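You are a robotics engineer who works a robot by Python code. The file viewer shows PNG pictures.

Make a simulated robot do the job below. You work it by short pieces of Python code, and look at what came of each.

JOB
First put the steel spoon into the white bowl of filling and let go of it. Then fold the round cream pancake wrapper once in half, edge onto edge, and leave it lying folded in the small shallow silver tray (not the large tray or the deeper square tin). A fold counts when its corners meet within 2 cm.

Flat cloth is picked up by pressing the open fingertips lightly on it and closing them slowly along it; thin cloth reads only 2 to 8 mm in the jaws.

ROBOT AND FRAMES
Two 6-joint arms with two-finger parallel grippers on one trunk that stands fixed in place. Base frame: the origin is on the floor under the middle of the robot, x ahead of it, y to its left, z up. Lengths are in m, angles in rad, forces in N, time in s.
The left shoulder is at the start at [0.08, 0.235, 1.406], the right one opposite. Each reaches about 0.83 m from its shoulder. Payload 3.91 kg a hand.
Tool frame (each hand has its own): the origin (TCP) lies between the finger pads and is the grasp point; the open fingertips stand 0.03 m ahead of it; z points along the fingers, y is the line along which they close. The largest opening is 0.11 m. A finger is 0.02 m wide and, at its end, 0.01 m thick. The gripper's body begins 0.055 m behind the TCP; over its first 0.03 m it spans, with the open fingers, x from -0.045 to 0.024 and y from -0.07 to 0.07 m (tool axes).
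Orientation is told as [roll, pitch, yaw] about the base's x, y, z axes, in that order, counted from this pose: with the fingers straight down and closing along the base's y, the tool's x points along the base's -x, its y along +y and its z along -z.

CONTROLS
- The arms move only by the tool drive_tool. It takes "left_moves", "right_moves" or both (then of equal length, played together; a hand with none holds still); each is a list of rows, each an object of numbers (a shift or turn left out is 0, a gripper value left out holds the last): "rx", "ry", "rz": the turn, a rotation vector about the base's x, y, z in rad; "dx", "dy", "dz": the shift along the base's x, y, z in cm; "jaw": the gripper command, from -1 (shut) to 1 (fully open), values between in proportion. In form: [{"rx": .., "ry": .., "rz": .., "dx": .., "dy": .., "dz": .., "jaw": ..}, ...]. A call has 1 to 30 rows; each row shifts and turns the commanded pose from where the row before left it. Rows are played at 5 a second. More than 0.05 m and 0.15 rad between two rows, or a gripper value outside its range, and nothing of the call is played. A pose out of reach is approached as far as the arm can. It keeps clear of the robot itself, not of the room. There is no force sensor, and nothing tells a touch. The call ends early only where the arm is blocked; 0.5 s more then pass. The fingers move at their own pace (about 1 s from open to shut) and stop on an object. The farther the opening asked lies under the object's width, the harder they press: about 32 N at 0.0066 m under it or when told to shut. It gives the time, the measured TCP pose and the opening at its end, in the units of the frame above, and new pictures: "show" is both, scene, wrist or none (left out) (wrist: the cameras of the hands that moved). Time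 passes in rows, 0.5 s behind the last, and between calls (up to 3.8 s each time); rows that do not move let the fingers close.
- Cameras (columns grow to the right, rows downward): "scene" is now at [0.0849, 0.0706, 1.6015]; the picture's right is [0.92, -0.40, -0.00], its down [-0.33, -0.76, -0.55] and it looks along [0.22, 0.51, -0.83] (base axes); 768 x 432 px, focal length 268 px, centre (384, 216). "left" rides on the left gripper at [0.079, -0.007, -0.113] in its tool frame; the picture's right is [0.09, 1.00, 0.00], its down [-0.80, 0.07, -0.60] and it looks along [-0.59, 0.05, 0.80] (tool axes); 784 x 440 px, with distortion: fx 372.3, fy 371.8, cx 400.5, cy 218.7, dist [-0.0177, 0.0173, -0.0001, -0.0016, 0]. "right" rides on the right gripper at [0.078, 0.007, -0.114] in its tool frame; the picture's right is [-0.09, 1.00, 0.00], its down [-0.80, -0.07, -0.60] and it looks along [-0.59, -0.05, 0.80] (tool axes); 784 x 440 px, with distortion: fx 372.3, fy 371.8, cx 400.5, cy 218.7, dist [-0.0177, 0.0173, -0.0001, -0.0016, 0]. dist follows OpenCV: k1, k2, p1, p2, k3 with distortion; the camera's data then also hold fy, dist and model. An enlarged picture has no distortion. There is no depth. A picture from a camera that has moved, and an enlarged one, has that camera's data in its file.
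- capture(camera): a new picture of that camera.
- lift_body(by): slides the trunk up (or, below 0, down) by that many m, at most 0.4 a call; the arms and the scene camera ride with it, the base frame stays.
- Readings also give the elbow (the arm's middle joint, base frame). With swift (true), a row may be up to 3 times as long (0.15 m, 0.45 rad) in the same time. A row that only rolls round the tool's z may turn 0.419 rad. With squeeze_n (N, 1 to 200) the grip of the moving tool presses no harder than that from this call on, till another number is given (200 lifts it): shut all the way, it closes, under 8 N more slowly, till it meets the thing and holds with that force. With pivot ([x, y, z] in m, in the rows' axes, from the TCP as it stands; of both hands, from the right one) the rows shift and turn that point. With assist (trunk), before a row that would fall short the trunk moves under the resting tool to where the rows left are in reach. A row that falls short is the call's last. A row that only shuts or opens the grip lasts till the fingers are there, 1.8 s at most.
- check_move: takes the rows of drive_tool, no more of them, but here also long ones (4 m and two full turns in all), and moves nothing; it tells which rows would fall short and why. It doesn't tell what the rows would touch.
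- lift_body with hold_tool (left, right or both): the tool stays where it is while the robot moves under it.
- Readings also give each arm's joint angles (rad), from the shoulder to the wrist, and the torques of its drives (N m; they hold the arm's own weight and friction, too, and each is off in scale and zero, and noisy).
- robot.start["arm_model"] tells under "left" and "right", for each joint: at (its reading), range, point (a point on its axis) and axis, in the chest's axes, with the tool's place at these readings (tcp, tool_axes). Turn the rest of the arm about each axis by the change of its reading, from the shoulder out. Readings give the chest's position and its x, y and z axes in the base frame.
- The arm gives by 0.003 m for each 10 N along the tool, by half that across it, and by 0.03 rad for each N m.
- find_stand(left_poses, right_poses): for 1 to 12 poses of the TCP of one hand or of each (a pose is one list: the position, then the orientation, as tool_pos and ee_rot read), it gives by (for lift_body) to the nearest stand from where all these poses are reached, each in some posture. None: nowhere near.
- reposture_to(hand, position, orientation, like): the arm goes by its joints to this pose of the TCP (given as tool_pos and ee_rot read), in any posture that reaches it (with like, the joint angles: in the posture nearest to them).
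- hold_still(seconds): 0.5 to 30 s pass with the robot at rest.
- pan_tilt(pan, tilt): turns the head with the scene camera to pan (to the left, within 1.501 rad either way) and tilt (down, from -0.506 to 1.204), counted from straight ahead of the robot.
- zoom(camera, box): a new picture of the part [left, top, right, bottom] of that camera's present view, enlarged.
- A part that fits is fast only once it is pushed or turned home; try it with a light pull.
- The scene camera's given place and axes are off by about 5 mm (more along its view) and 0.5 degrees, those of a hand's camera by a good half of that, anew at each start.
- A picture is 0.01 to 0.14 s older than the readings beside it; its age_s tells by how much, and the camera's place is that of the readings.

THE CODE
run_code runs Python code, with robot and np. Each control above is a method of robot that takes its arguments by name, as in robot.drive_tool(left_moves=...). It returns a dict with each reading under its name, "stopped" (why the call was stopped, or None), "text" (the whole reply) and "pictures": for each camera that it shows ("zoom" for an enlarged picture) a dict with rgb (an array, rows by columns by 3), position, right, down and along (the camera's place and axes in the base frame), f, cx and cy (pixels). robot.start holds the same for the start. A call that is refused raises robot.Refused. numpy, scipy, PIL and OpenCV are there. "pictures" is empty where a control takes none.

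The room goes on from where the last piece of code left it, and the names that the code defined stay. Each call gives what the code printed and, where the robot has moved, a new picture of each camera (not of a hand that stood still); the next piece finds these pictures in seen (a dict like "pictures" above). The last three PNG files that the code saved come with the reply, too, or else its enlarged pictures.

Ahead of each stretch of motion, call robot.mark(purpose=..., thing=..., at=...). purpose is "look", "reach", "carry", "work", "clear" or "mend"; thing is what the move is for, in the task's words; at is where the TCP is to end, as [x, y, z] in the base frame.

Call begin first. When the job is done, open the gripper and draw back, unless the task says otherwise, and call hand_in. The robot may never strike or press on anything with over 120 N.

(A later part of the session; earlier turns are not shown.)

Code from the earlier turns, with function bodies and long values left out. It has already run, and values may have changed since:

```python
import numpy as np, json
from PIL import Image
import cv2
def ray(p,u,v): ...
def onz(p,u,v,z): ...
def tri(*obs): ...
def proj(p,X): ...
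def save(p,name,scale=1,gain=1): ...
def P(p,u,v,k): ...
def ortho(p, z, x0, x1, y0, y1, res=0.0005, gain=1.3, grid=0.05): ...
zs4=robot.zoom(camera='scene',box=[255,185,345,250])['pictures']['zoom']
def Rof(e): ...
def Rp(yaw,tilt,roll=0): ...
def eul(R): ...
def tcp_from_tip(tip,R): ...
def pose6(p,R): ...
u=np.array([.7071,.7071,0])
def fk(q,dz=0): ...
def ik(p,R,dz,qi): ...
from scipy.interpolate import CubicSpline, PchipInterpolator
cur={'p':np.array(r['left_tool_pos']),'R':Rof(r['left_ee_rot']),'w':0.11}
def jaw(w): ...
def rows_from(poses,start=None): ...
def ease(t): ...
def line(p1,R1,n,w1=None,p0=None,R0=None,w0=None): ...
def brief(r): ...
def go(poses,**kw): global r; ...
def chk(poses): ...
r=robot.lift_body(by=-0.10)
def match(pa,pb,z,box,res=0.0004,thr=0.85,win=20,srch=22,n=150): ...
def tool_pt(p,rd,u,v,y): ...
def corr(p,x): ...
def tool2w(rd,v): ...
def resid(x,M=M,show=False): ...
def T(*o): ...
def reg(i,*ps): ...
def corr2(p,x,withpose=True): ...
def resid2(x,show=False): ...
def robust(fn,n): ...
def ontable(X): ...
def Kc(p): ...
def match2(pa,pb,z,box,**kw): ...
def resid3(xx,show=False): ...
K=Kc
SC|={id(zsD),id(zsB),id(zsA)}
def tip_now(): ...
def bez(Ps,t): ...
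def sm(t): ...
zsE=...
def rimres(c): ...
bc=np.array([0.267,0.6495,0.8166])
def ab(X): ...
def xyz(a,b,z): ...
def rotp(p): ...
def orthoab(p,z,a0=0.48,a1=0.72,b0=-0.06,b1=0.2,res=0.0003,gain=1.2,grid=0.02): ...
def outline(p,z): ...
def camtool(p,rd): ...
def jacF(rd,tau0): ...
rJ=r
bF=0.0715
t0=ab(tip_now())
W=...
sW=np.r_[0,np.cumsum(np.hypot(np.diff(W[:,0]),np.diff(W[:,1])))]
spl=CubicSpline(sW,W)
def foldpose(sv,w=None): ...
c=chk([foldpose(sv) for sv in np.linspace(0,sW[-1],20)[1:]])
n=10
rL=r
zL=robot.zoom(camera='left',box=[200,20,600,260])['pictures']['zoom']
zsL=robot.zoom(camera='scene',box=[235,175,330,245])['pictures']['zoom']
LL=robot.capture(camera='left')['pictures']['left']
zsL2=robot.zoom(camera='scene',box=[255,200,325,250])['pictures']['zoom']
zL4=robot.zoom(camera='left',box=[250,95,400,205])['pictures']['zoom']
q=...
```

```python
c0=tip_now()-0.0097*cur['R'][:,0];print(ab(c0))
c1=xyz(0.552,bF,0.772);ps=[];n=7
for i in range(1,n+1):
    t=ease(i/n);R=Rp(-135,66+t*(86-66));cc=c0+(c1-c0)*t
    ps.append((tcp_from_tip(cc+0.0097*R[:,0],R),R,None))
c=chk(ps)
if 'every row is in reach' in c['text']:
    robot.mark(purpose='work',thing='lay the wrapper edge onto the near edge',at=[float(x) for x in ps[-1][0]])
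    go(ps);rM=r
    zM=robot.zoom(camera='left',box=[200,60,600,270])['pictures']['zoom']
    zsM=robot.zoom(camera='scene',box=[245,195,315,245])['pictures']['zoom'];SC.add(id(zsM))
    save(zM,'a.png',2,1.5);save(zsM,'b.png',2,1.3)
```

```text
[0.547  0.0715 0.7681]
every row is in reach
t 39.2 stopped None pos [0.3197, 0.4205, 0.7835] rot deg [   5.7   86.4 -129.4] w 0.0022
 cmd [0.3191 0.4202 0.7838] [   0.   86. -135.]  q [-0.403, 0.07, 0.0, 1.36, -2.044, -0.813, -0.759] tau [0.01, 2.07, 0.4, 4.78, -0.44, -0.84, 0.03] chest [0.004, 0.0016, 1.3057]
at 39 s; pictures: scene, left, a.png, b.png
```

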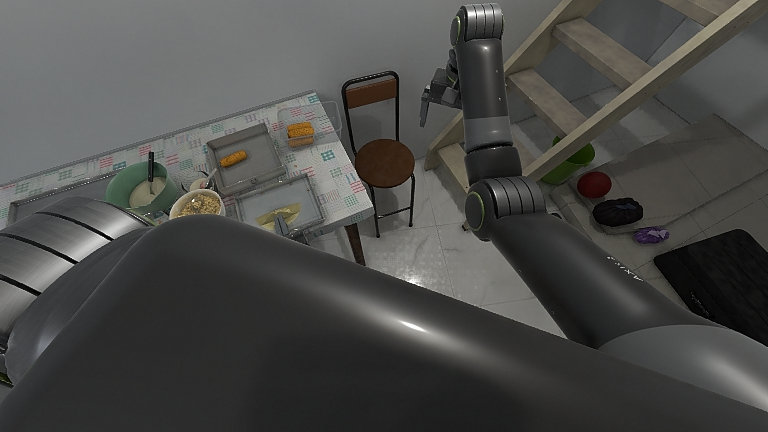

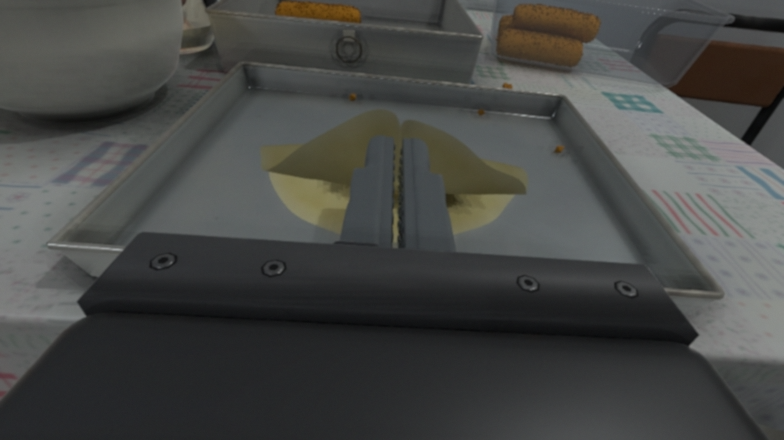

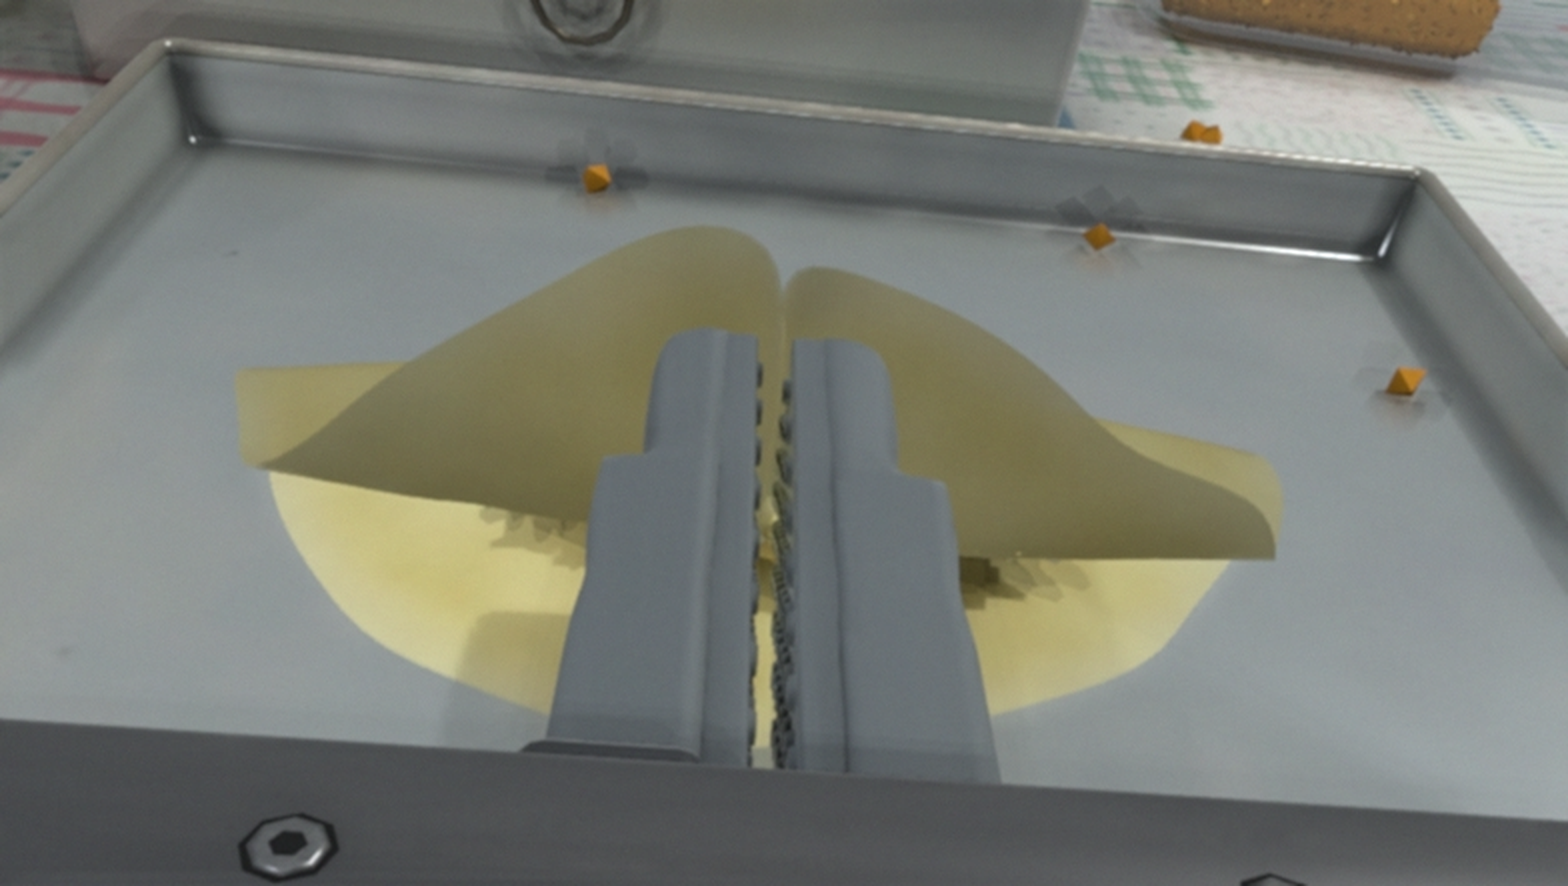

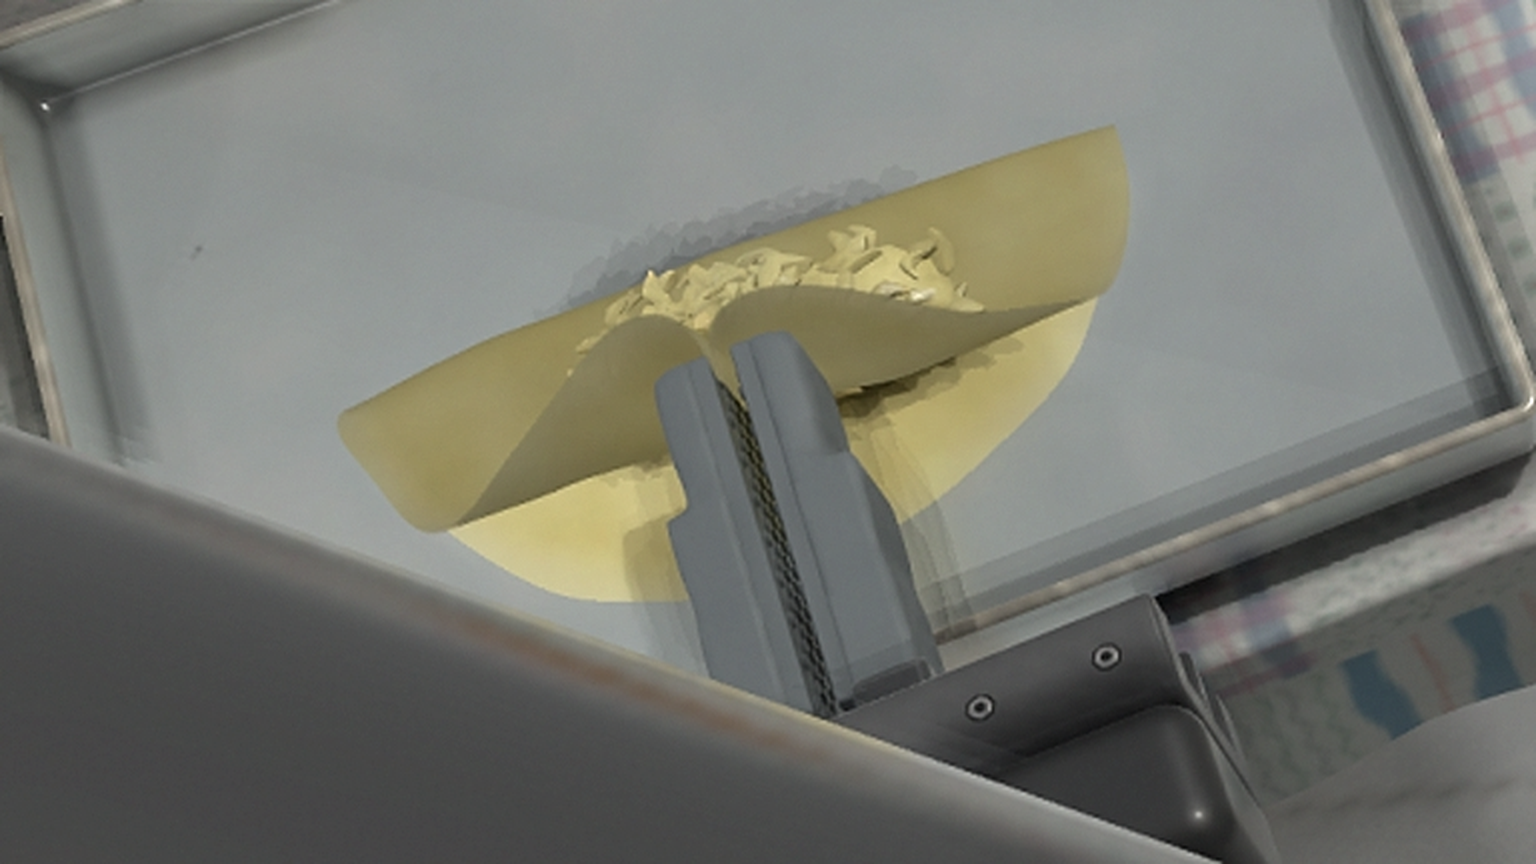

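```python
def TA(*o):
    X,e=T(*o);return ab(X).round(4),e
print('crumbcheck',TA((zM,1406,381,2),(zsL,1082,188,2)),'speck',TA((zM,231,253,2),(zsM,197,250,2)))
print('finger top',TA((zM,795,341,2),(zsM,732,346,2)),ab(tool2w(rM,[.0097,.0015,.0305])))
print('lobe L',TA((zM,712,226,2),(zsM,648,316,2)),'lobe R',TA((zM,822,267,2),(zsM,762,289,2)))
print('notch',TA((zM,783,290,2),(zsM,703,329,2)))
print('crease L',TA((zM,258,468,2),(zsM,437,532,2)),'crease R',TA((zM,1275,558,2),(zsM,1108,290,2)))
print('fold end L',TA((zM,238,370,2),(zsM,341,413,2)),'fold end R',TA((zM,1265,458,2),(zsM,1113,126,2)))
print('concave',TA((zM,1140,455,2),(zsM,975,311,2)))
print('lower edge',[ab(onz(K(zM),a/2,b/2,.7535)).round(4) for a,b in [(272,490),(360,628),(548,715),(765,748),(995,714),(1160,652),(1228,562)]])
```

```text
crumbcheck (array([ 0.6226, -0.0341,  0.7555]), [0.001, 0.001]) speck (array([0.6353, 0.1582, 0.7538]), [0.0003, 0.0003])
finger top (array([0.5524, 0.0698, 0.7911]), [0.0007, 0.0007]) [0.5544 0.0698 0.7913]
lobe L (array([0.5575, 0.0793, 0.8007]), [0.0008, 0.0008]) lobe R (array([0.5594, 0.0645, 0.7952]), [0.0037, 0.0037])
notch (array([0.5541, 0.0719, 0.7961]), [0.0002, 0.0002])
crease L (array([0.5519, 0.1284, 0.77  ]), [0.0007, 0.0007]) crease R (array([0.5498, 0.0113, 0.7695]), [0.0008, 0.0008])
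fold end L (array([0.5865, 0.141 , 0.7617]), [0.0014, 0.0014]) fold end R (array([0.586 , 0.0011, 0.7615]), [0.0003, 0.0003])
concave (array([0.5464, 0.0317, 0.7841]), [0.0008, 0.0008])
lower edge [array([0.5708, 0.1348, 0.7535]), array([0.5446, 0.1177, 0.7535]), array([0.5322, 0.0942, 0.7535]), array([0.5294, 0.0699, 0.7535]), array([0.5379, 0.0432, 0.7535]), array([0.5516, 0.0209, 0.7535]), array([0.572 , 0.0075, 0.7535])]
at 39 s; pictures: none, as the robot has not moved
```

```python
robot.mark(purpose='clear',thing='let go of the folded pancake wrapper',at=[float(x) for x in cur['p']-0.05*u+[0,0,0.01]])
go([(cur['p'].copy(),cur['R'].copy(),0.011)]);rN=r
zN=robot.zoom(camera='left',box=[200,60,600,270])['pictures']['zoom']
zsN=robot.zoom(camera='scene',box=[245,195,315,245])['pictures']['zoom'];SC.add(id(zsN))
save(zN,'a.png',2,1.5);save(zsN,'b.png',2,1.3)
```

```text
t 40.0 stopped None pos [0.3198, 0.4209, 0.7837] rot deg [   5.8   86.1 -129.1] w 0.0112
 cmd [0.3191 0.4202 0.7838] [   0.   86. -135.]  q [-0.403, 0.072, 0.0, 1.363, -2.039, -0.81, -0.764] tau [-0.49, 2.56, 0.38, 4.61, -0.52, -0.84, 0.02] chest [0.0039, 0.0015, 1.3057]
at 40 s; pictures: scene, left, a.png, b.png
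```

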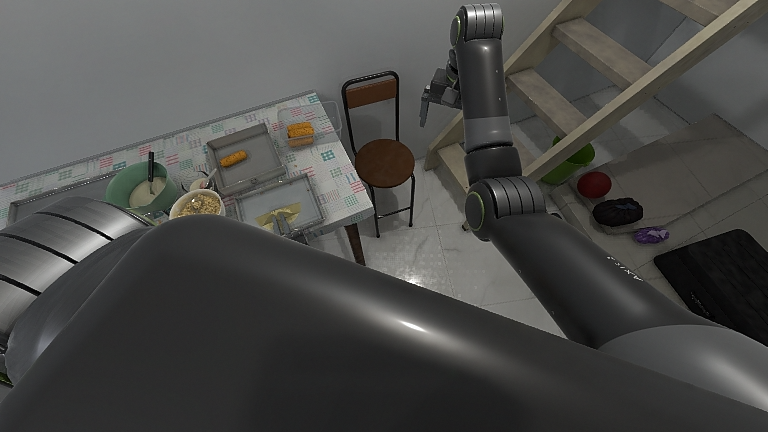

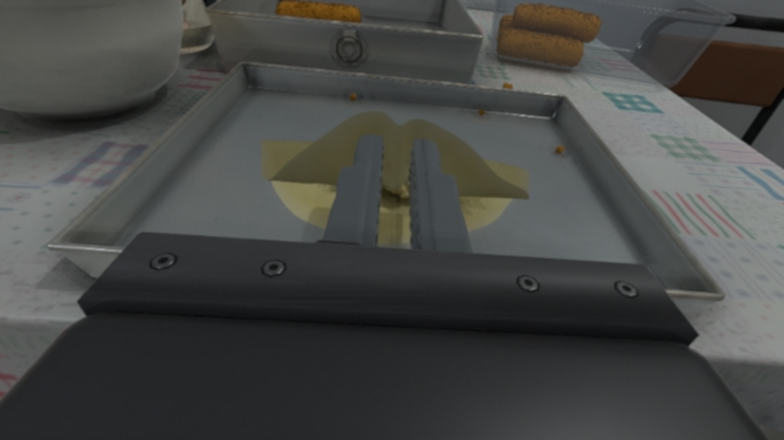

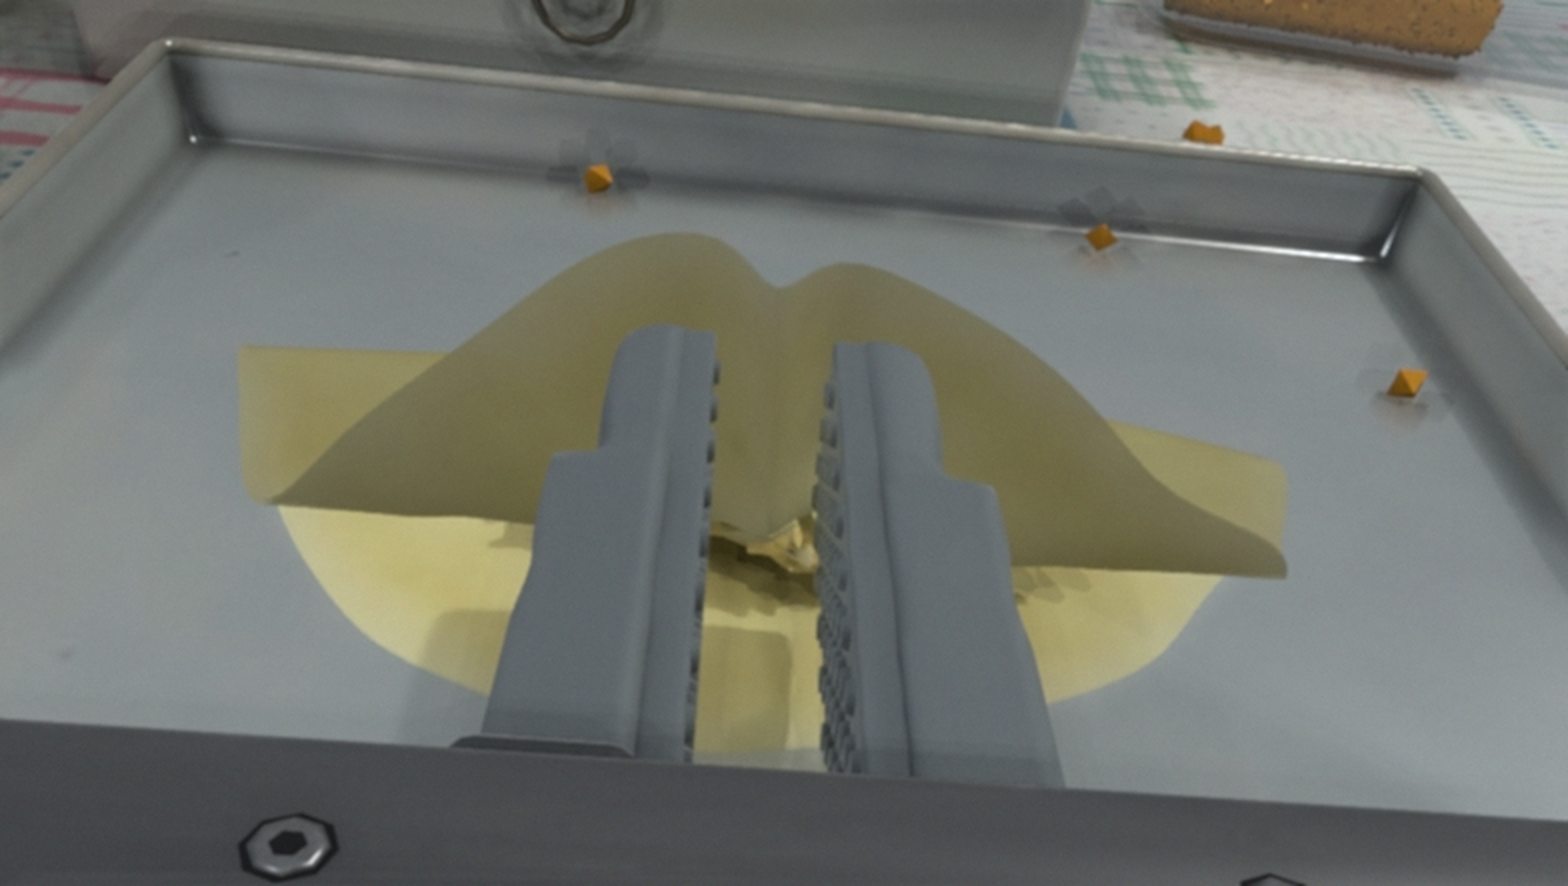

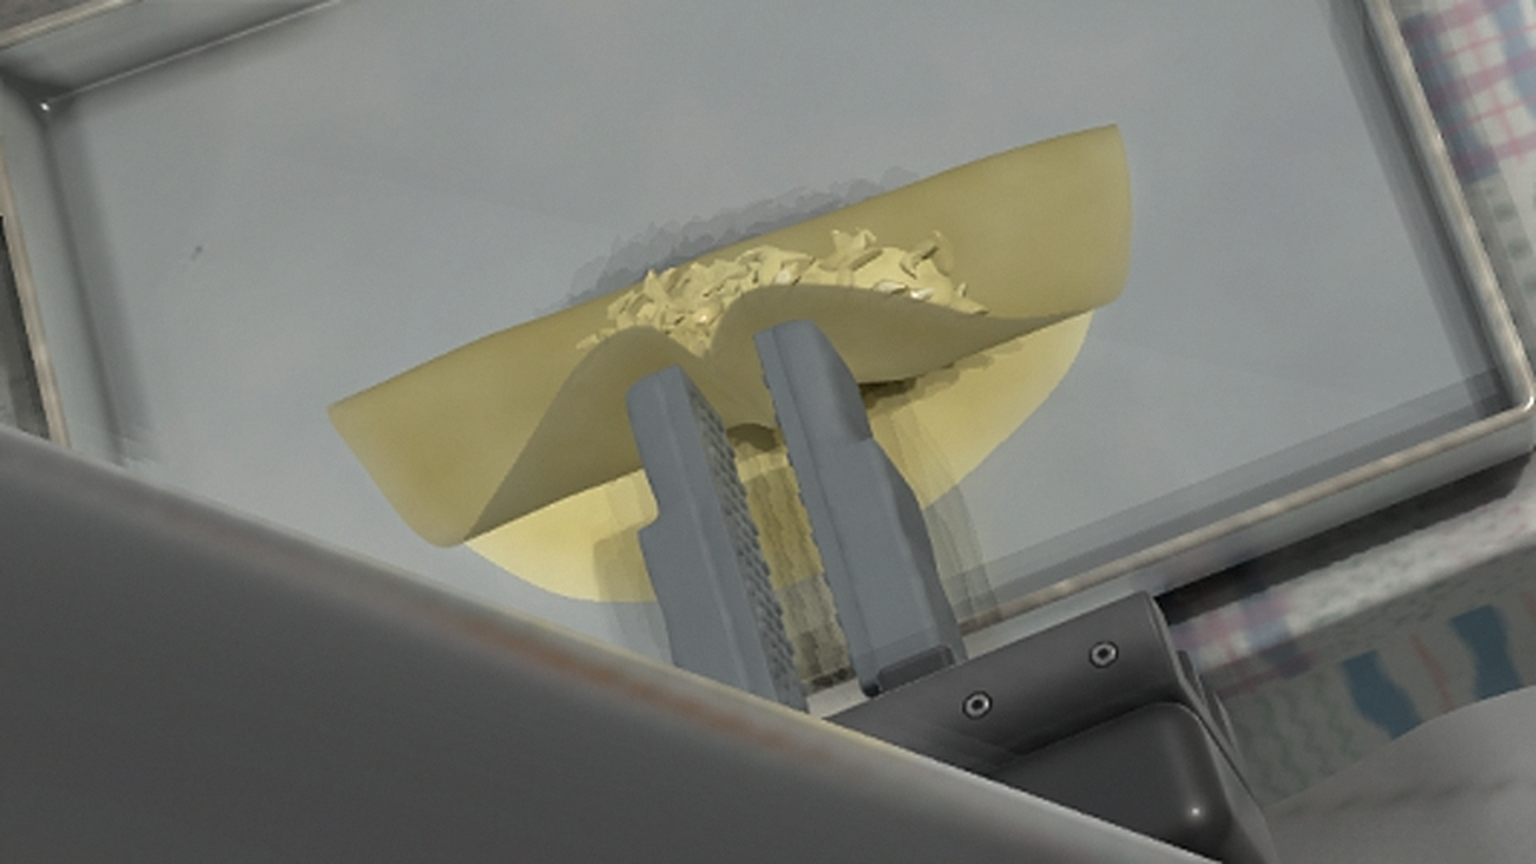

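```python
p0=cur['p'].copy();R_=cur['R'].copy()
steps=[(0.002,0,0.018),(0.006,0,0.025),(0.012,0,0.031),(0.019,0.001,0.036),(0.027,0.002,0.04),(0.035,0.005,0.044),(0.043,0.011,0.048),(0.049,0.019,0.052)]
ps=[(p0-d*u+[0,0,h],R_,w) for d,h,w in steps]
c=chk(ps)
if 'every row is in reach' in c['text']:
    go(ps);rO=r
    zO=robot.zoom(camera='left',box=[220,50,580,260])['pictures']['zoom']
    zsO=robot.zoom(camera='scene',box=[245,195,315,245])['pictures']['zoom'];SC.add(id(zsO))
    save(zO,'a.png',2,1.5);save(zsO,'b.png',2,1.3)
```

```text
every row is in reach
t 42.1 stopped None pos [0.285, 0.3854, 0.8037] rot deg [   4.    86.1 -130.8] w 0.0516
 cmd [0.2844 0.3855 0.8028] [   0.   86. -135.]  q [-0.529, -0.026, 0.0, 1.504, -2.124, -0.789, -0.782] tau [-1.3, 1.61, 0.25, 4.31, -0.59, -0.94, 0.06] chest [0.0037, 0.0013, 1.3057]
at 42 s; pictures: scene, left, a.png, b.png
```

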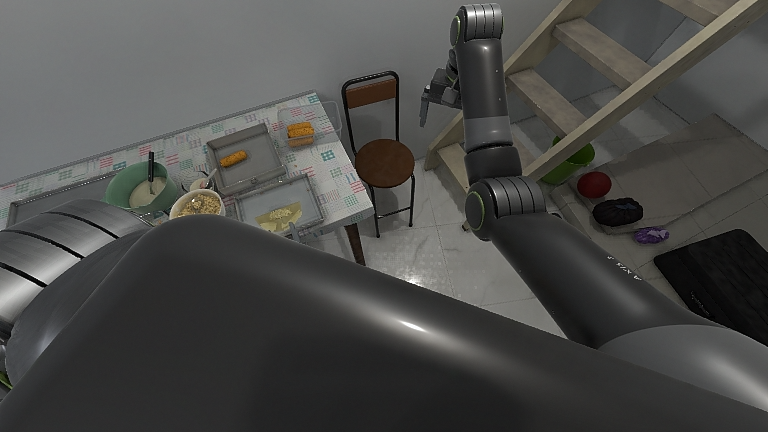

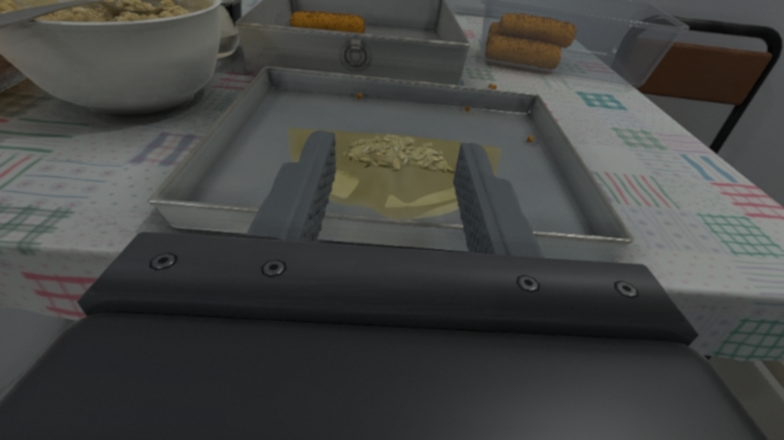

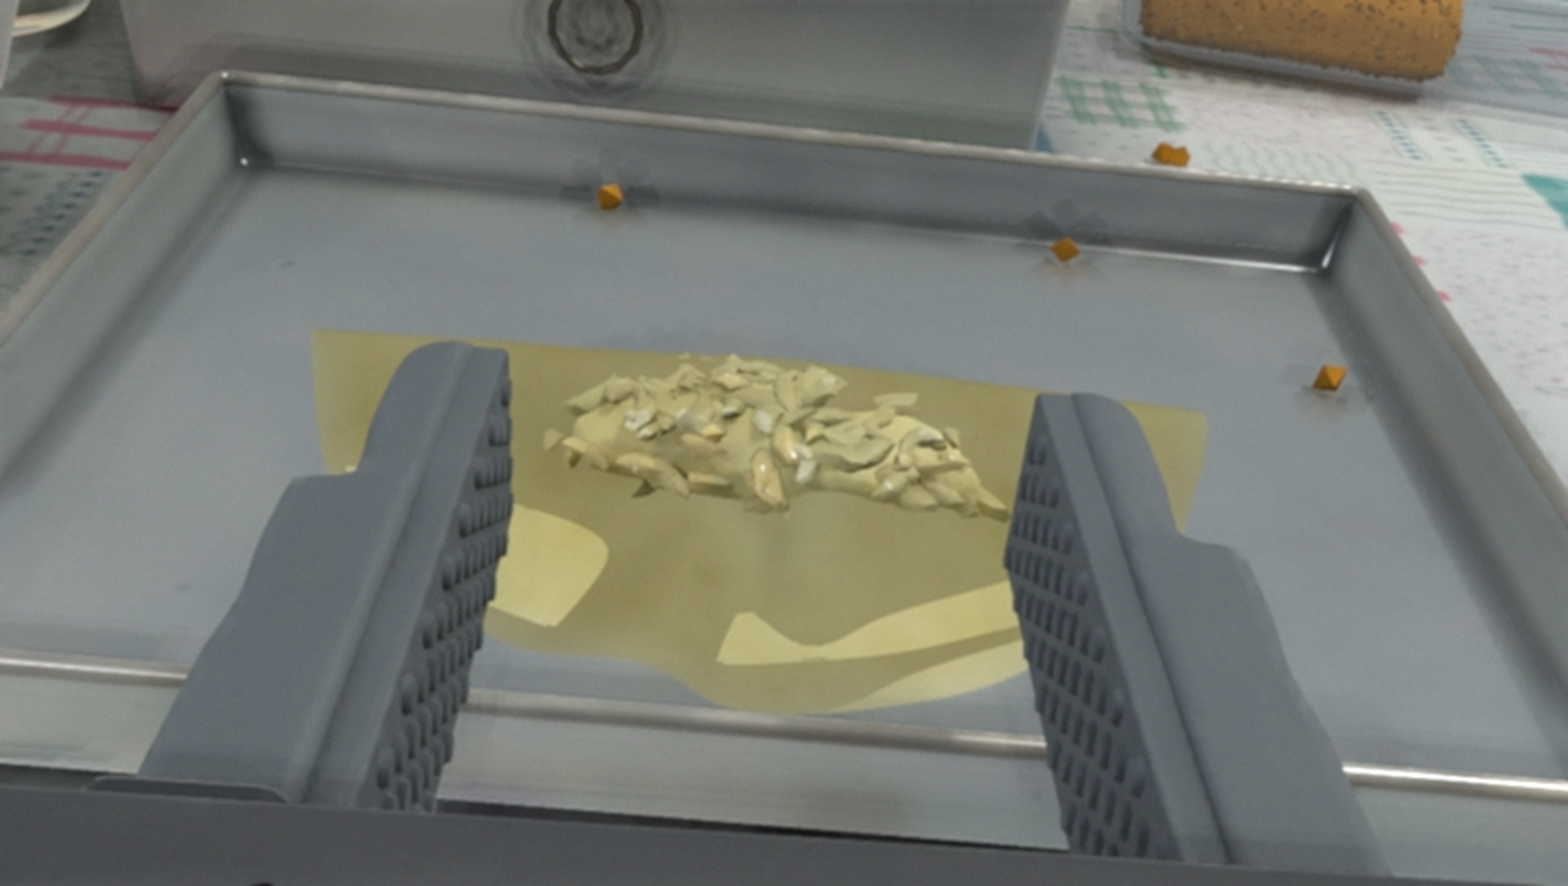

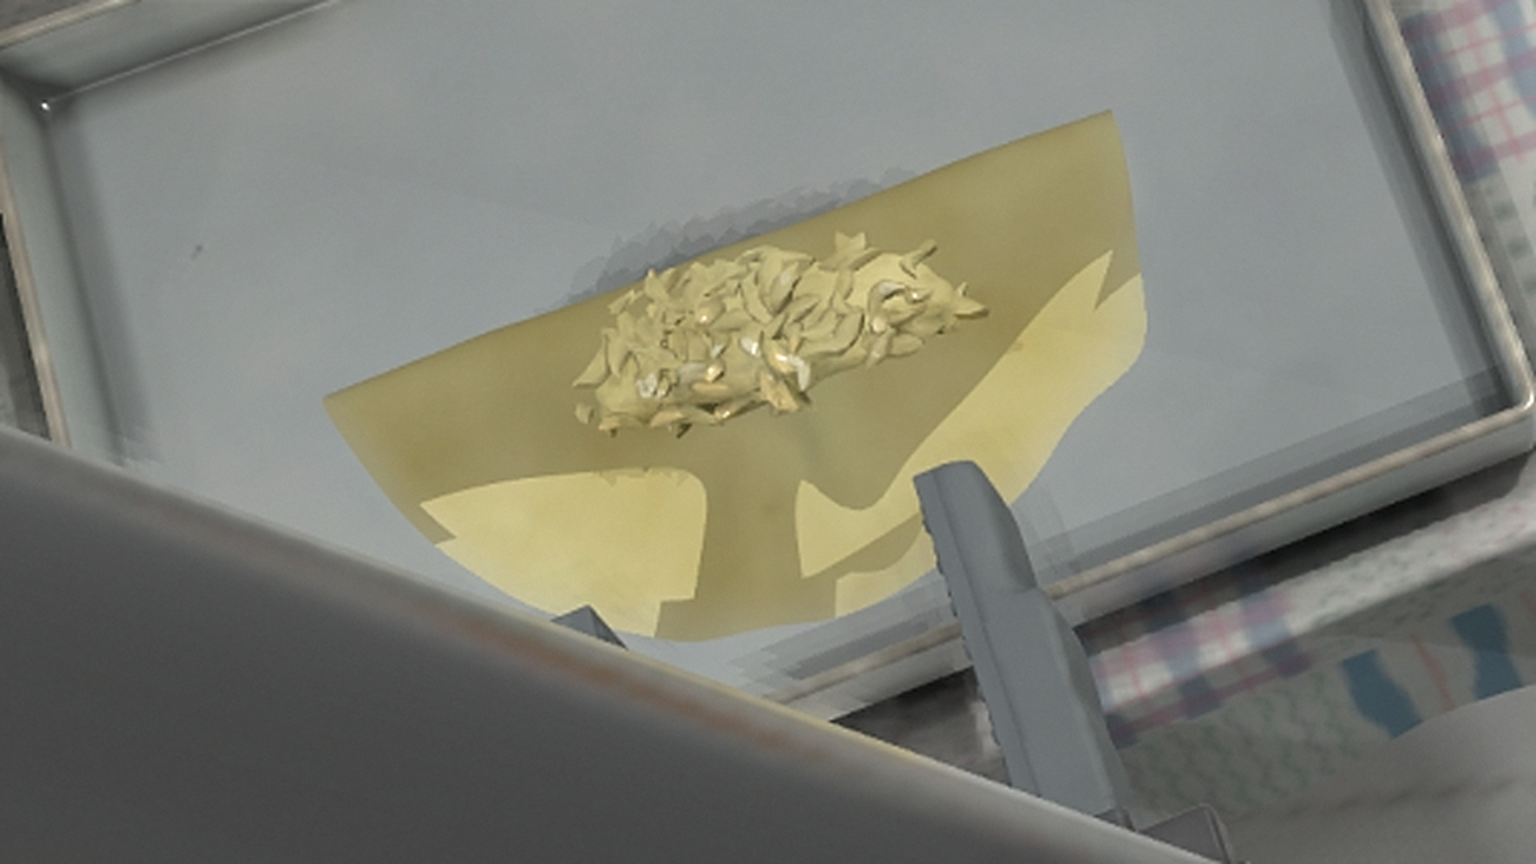

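```python
def mask(p,z,res=0.00015,box=(0.49,0.69,-0.02,0.16)):
    im=orthoab(p,z,*box,res,1,0).astype(float);return cv2.GaussianBlur(((im[...,0]+im[...,1])/2-im[...,2])/(im.mean(2)+5),(0,0),2)>0.17
box=(0.49,0.69,-0.02,0.16);res=0.00015
m0=mask(zsE,0.753).astype(np.uint8);cs,_=cv2.findContours(m0,cv2.RETR_EXTERNAL,cv2.CHAIN_APPROX_NONE);c0_=max(cs,key=cv2.contourArea)[:,0]
O=np.stack([box[1]-c0_[:,1]*res,box[3]-c0_[:,0]*res],1);print(O.min(0),O.max(0))
ims=[]
for p,g in ((zsO,1.3),(zO,1.5)):
    im=orthoab(p,0.753,0.50,0.62,-0.02,0.16,res,g,0.01)
    for a,b in O[::12]:
        cv2.circle(im,(int((0.16-b)/res),int((0.62-a)/res)),1,(255,0,0) if a<0.6 else (0,0,255),-1)
        if a>0.6: cv2.circle(im,(int((0.16-b)/res),int((0.62-(1.2-a))/res)),1,(0,0,255),-1)
    ims.append(im)
Image.fromarray(ims[0]).save('a.png');Image.fromarray(ims[1]).save('b.png')
print('fold end L',TA((zO,314,330,2),(zsO,325,400,2)),'fold end R',TA((zO,1203,412,2),(zsO,1111,110,2)))
print('patch corner',TA((zO,553,626,2),(zsO,694,599,2)),TA((zO,718,661,2),(zsO,803,577,2)))
print('log flake',TA((zO,767,485,2),(zsO,783,395,2)),TA((zO,1008,517,2),(zsO,988,310,2)))
```

```text
[ 0.5247 -0.0005] [0.6729 0.1414]
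fold end L (array([0.5864, 0.1408, 0.7677]), [0.0007, 0.0007]) fold end R (array([0.5865, 0.0006, 0.7665]), [0.0009, 0.0009])
patch corner (array([0.5287, 0.096 , 0.7582]), [0.0021, 0.0021]) (array([0.5242, 0.076 , 0.7587]), [0.0002, 0.0002])
log flake (array([0.5561, 0.0696, 0.7654]), [0.0013, 0.0013]) (array([0.561 , 0.0333, 0.76  ]), [0.0013, 0.0013])
at 42 s; pictures: a.png, b.png
```

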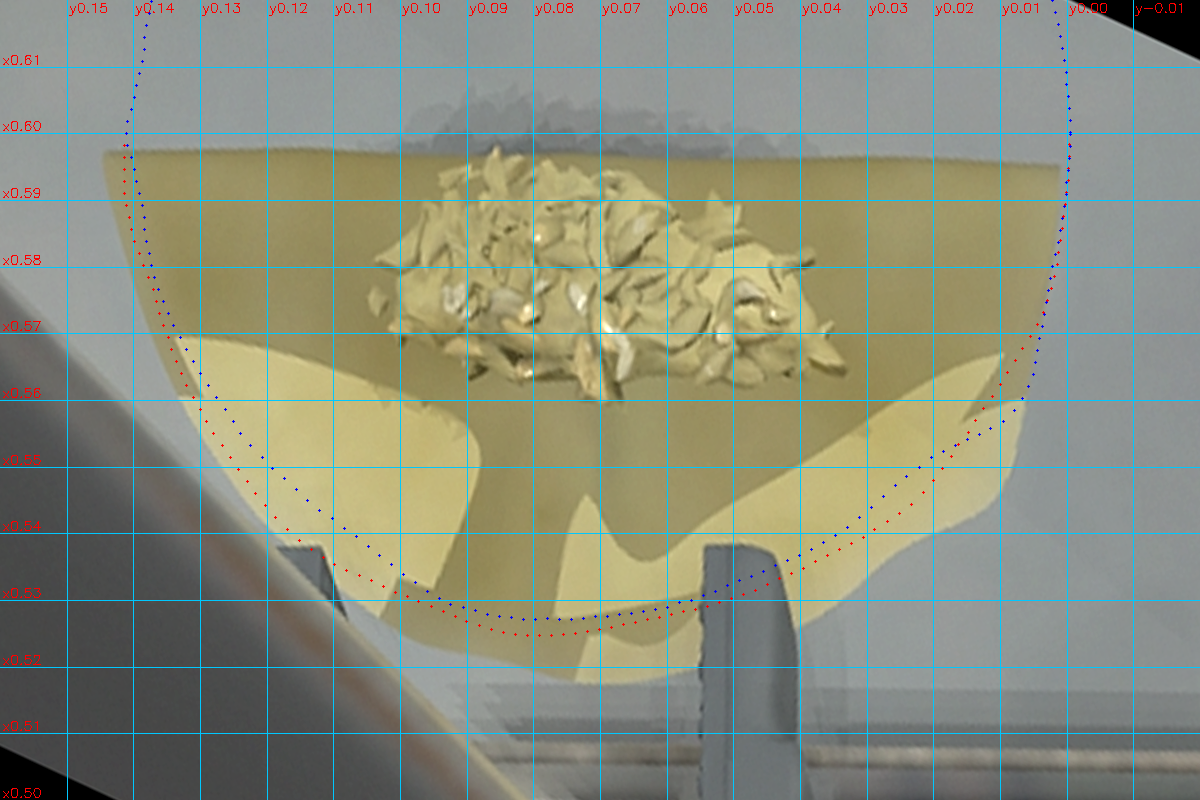

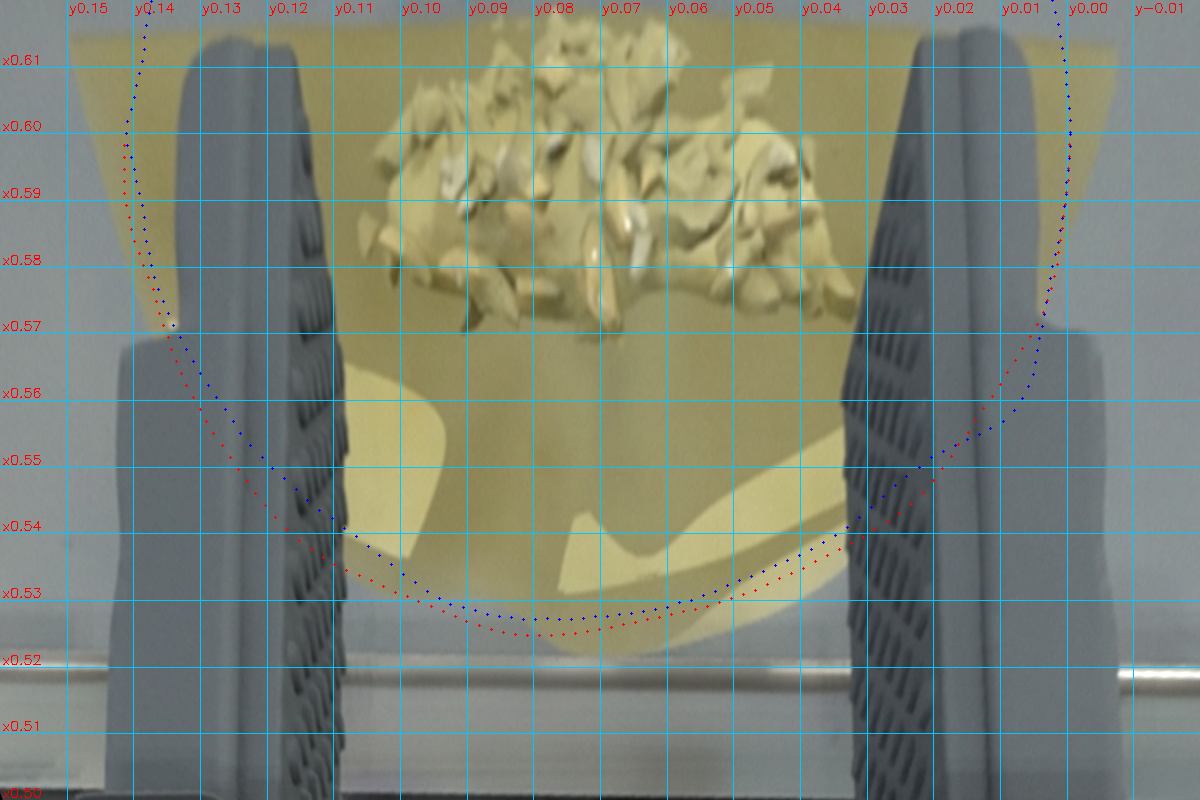

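```python
t0=tip_now();t3=xyz(0.505,bF,0.905);ps=[];n=9
for i in range(1,n+1):
    t=ease(i/n);R=Rp(-135,86+sm(t)*0.3*(42-86)+t*0.7*(42-86));tp=t0+(t3-t0)*t
    ps.append((tcp_from_tip(tp,R),R,min(0.11,0.052+0.058*i/5)))
c=chk(ps)
if 'every row is in reach' in c['text']:
    robot.mark(purpose='clear',thing='folded pancake wrapper',at=[float(x) for x in ps[-1][0]])
    go(ps);rP=r
    LP=robot.capture(camera='left')['pictures']['left']
    uv=proj(K(LP),xyz(0.56,0.07,0.755))[0];print(uv)
    zP=robot.zoom(camera='left',box=[int(uv[0]-110),max(0,int(uv[1]-62)),int(uv[0]+110),max(0,int(uv[1]-62))+124])['pictures']['zoom']
    zP2=robot.zoom(camera='left',box=[0,0,300,220])['pictures']['zoom']
    save(zP2,'b.png',1.5,1.4)
    im=orthoab(zP,0.7555,0.50,0.62,-0.02,0.16,res,1.4,0.01)
    for a,b in O[::12]:
        a2=a-0.0016
        if a2<0.597: cv2.circle(im,(int((0.16-b)/res),int((0.62-a2)/res)),2,(255,0,0),-1)
        else: cv2.circle(im,(int((0.16-b)/res),int((0.62-(1.1944-a2))/res)),2,(0,0,255),-1)
    Image.fromarray(im).save('a.png');save(zP,'c.png',2,1.4)
```

```text
every row is in reach
t 44.3 stopped None pos [0.2931, 0.3923, 0.9275] rot deg [   0.    42.2 -135.1] w 0.1099
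 cmd [0.2923 0.3934 0.9273] [  -0.   42. -135.]  q [-0.515, 0.29, 0.0, 2.388, -0.267, -1.368, -2.276] tau [-1.04, 3.61, 0.58, 4.97, -0.53, 0.32, 0.06] chest [0.004, 0.0021, 1.3057]
[392.5436 140.245 ]
at 44 s; pictures: scene, left, b.png, a.png, c.png
```

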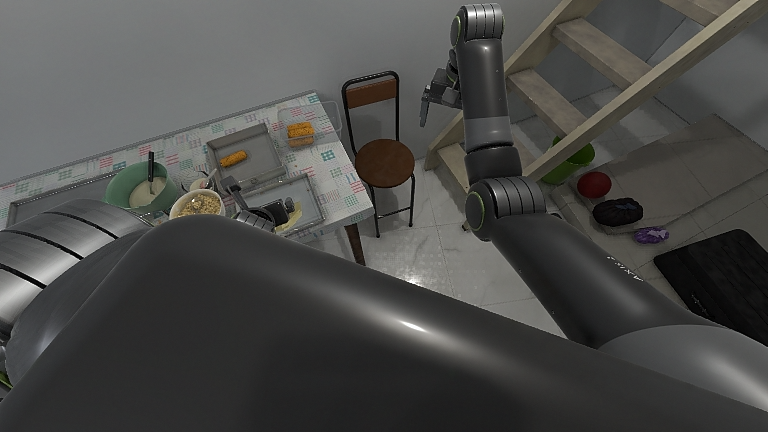

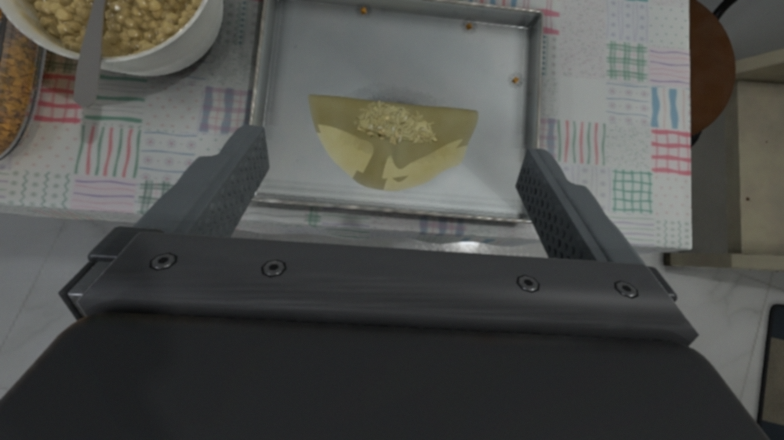

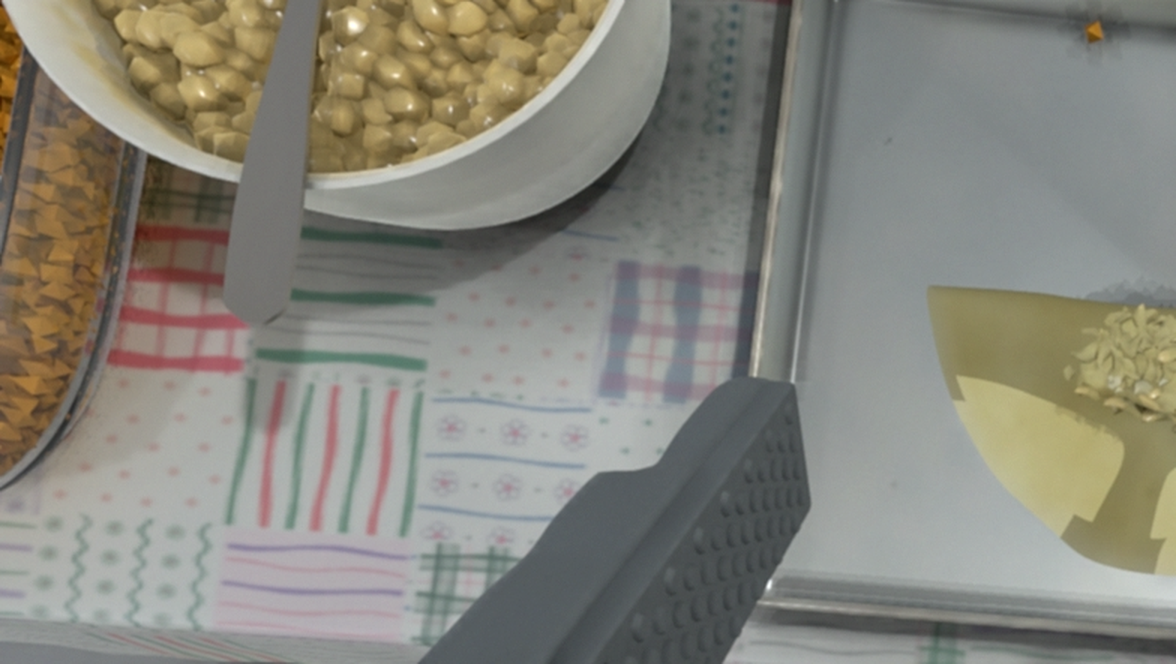

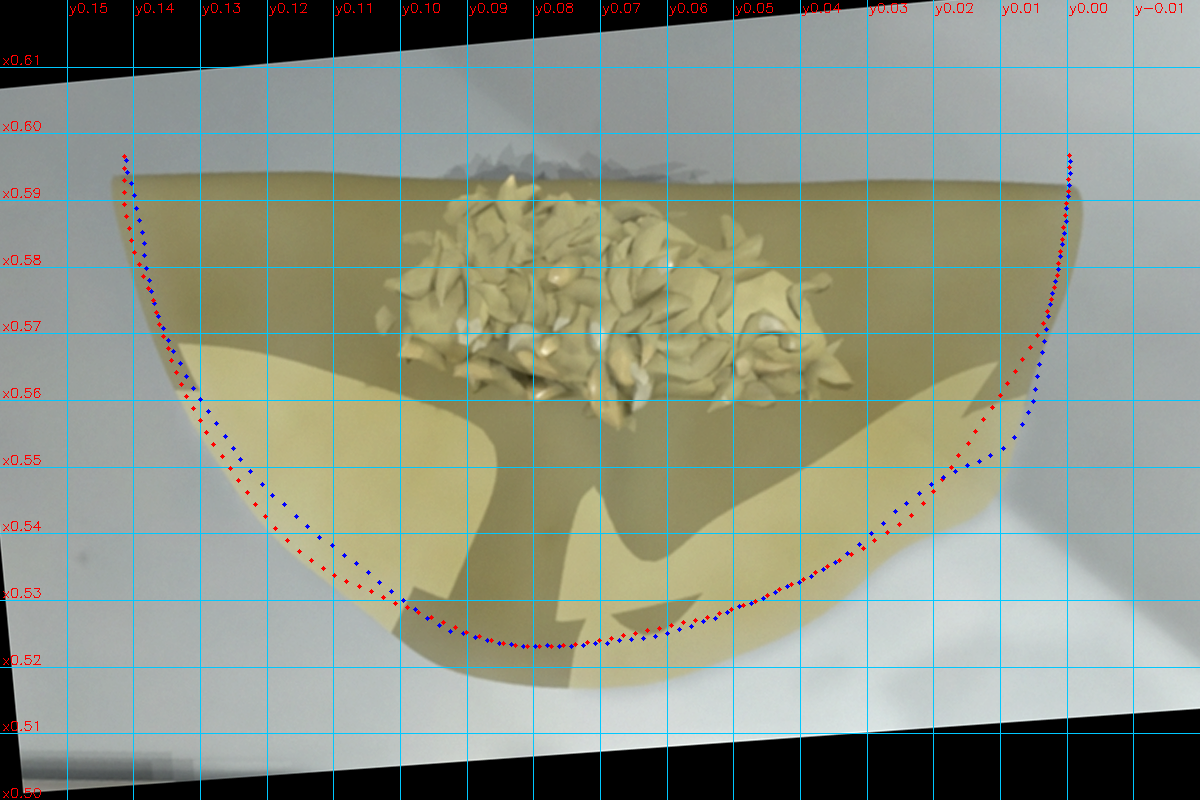

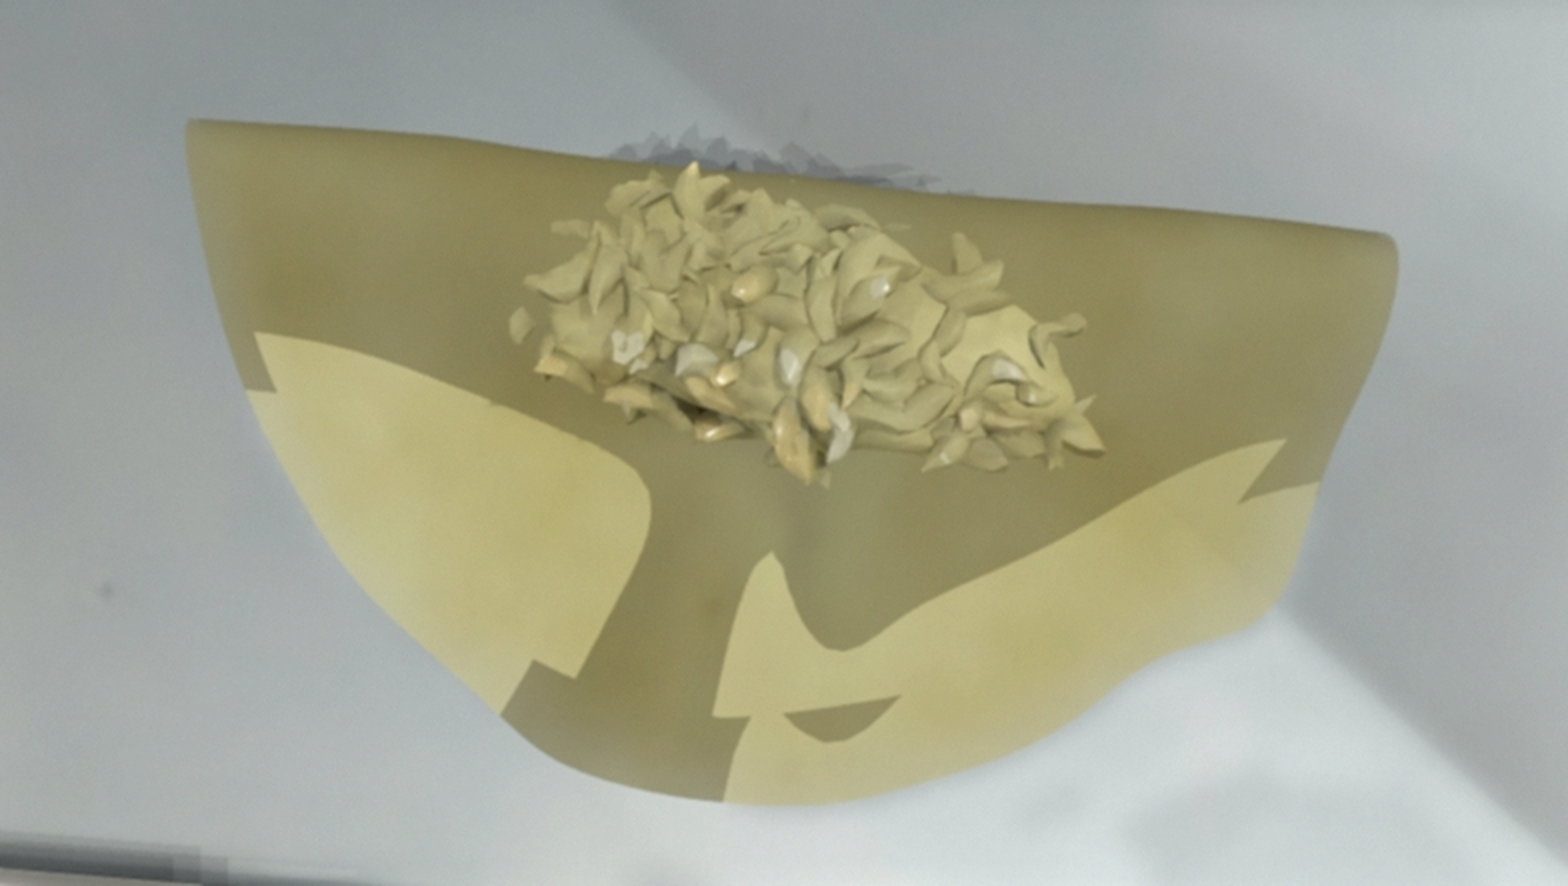

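```python
zsP=robot.zoom(camera='scene',box=[160,178,240,226])['pictures']['zoom'];SC.add(id(zsP));save(zsP,'a.png',1.6,1.1)
zsP2=robot.zoom(camera='scene',box=[90,90,380,255])['pictures']['zoom'];save(zsP2,'b.png',2,1.1)
print('tray corner now',onz(K(LP),545,11,.767),'before [0.519 0.445]')
print('spoon handle end',ab(onz(K(zP2),258/1.5,318/1.5,.822)),'bowl centre',ab(bc))
```

```text
tray corner now [0.5207 0.444  0.767 ] before [0.519 0.445]
spoon handle end [0.5459 0.266  0.822 ] bowl centre [0.6481 0.2705 0.8166]
at 44 s; pictures: a.png, b.png
```

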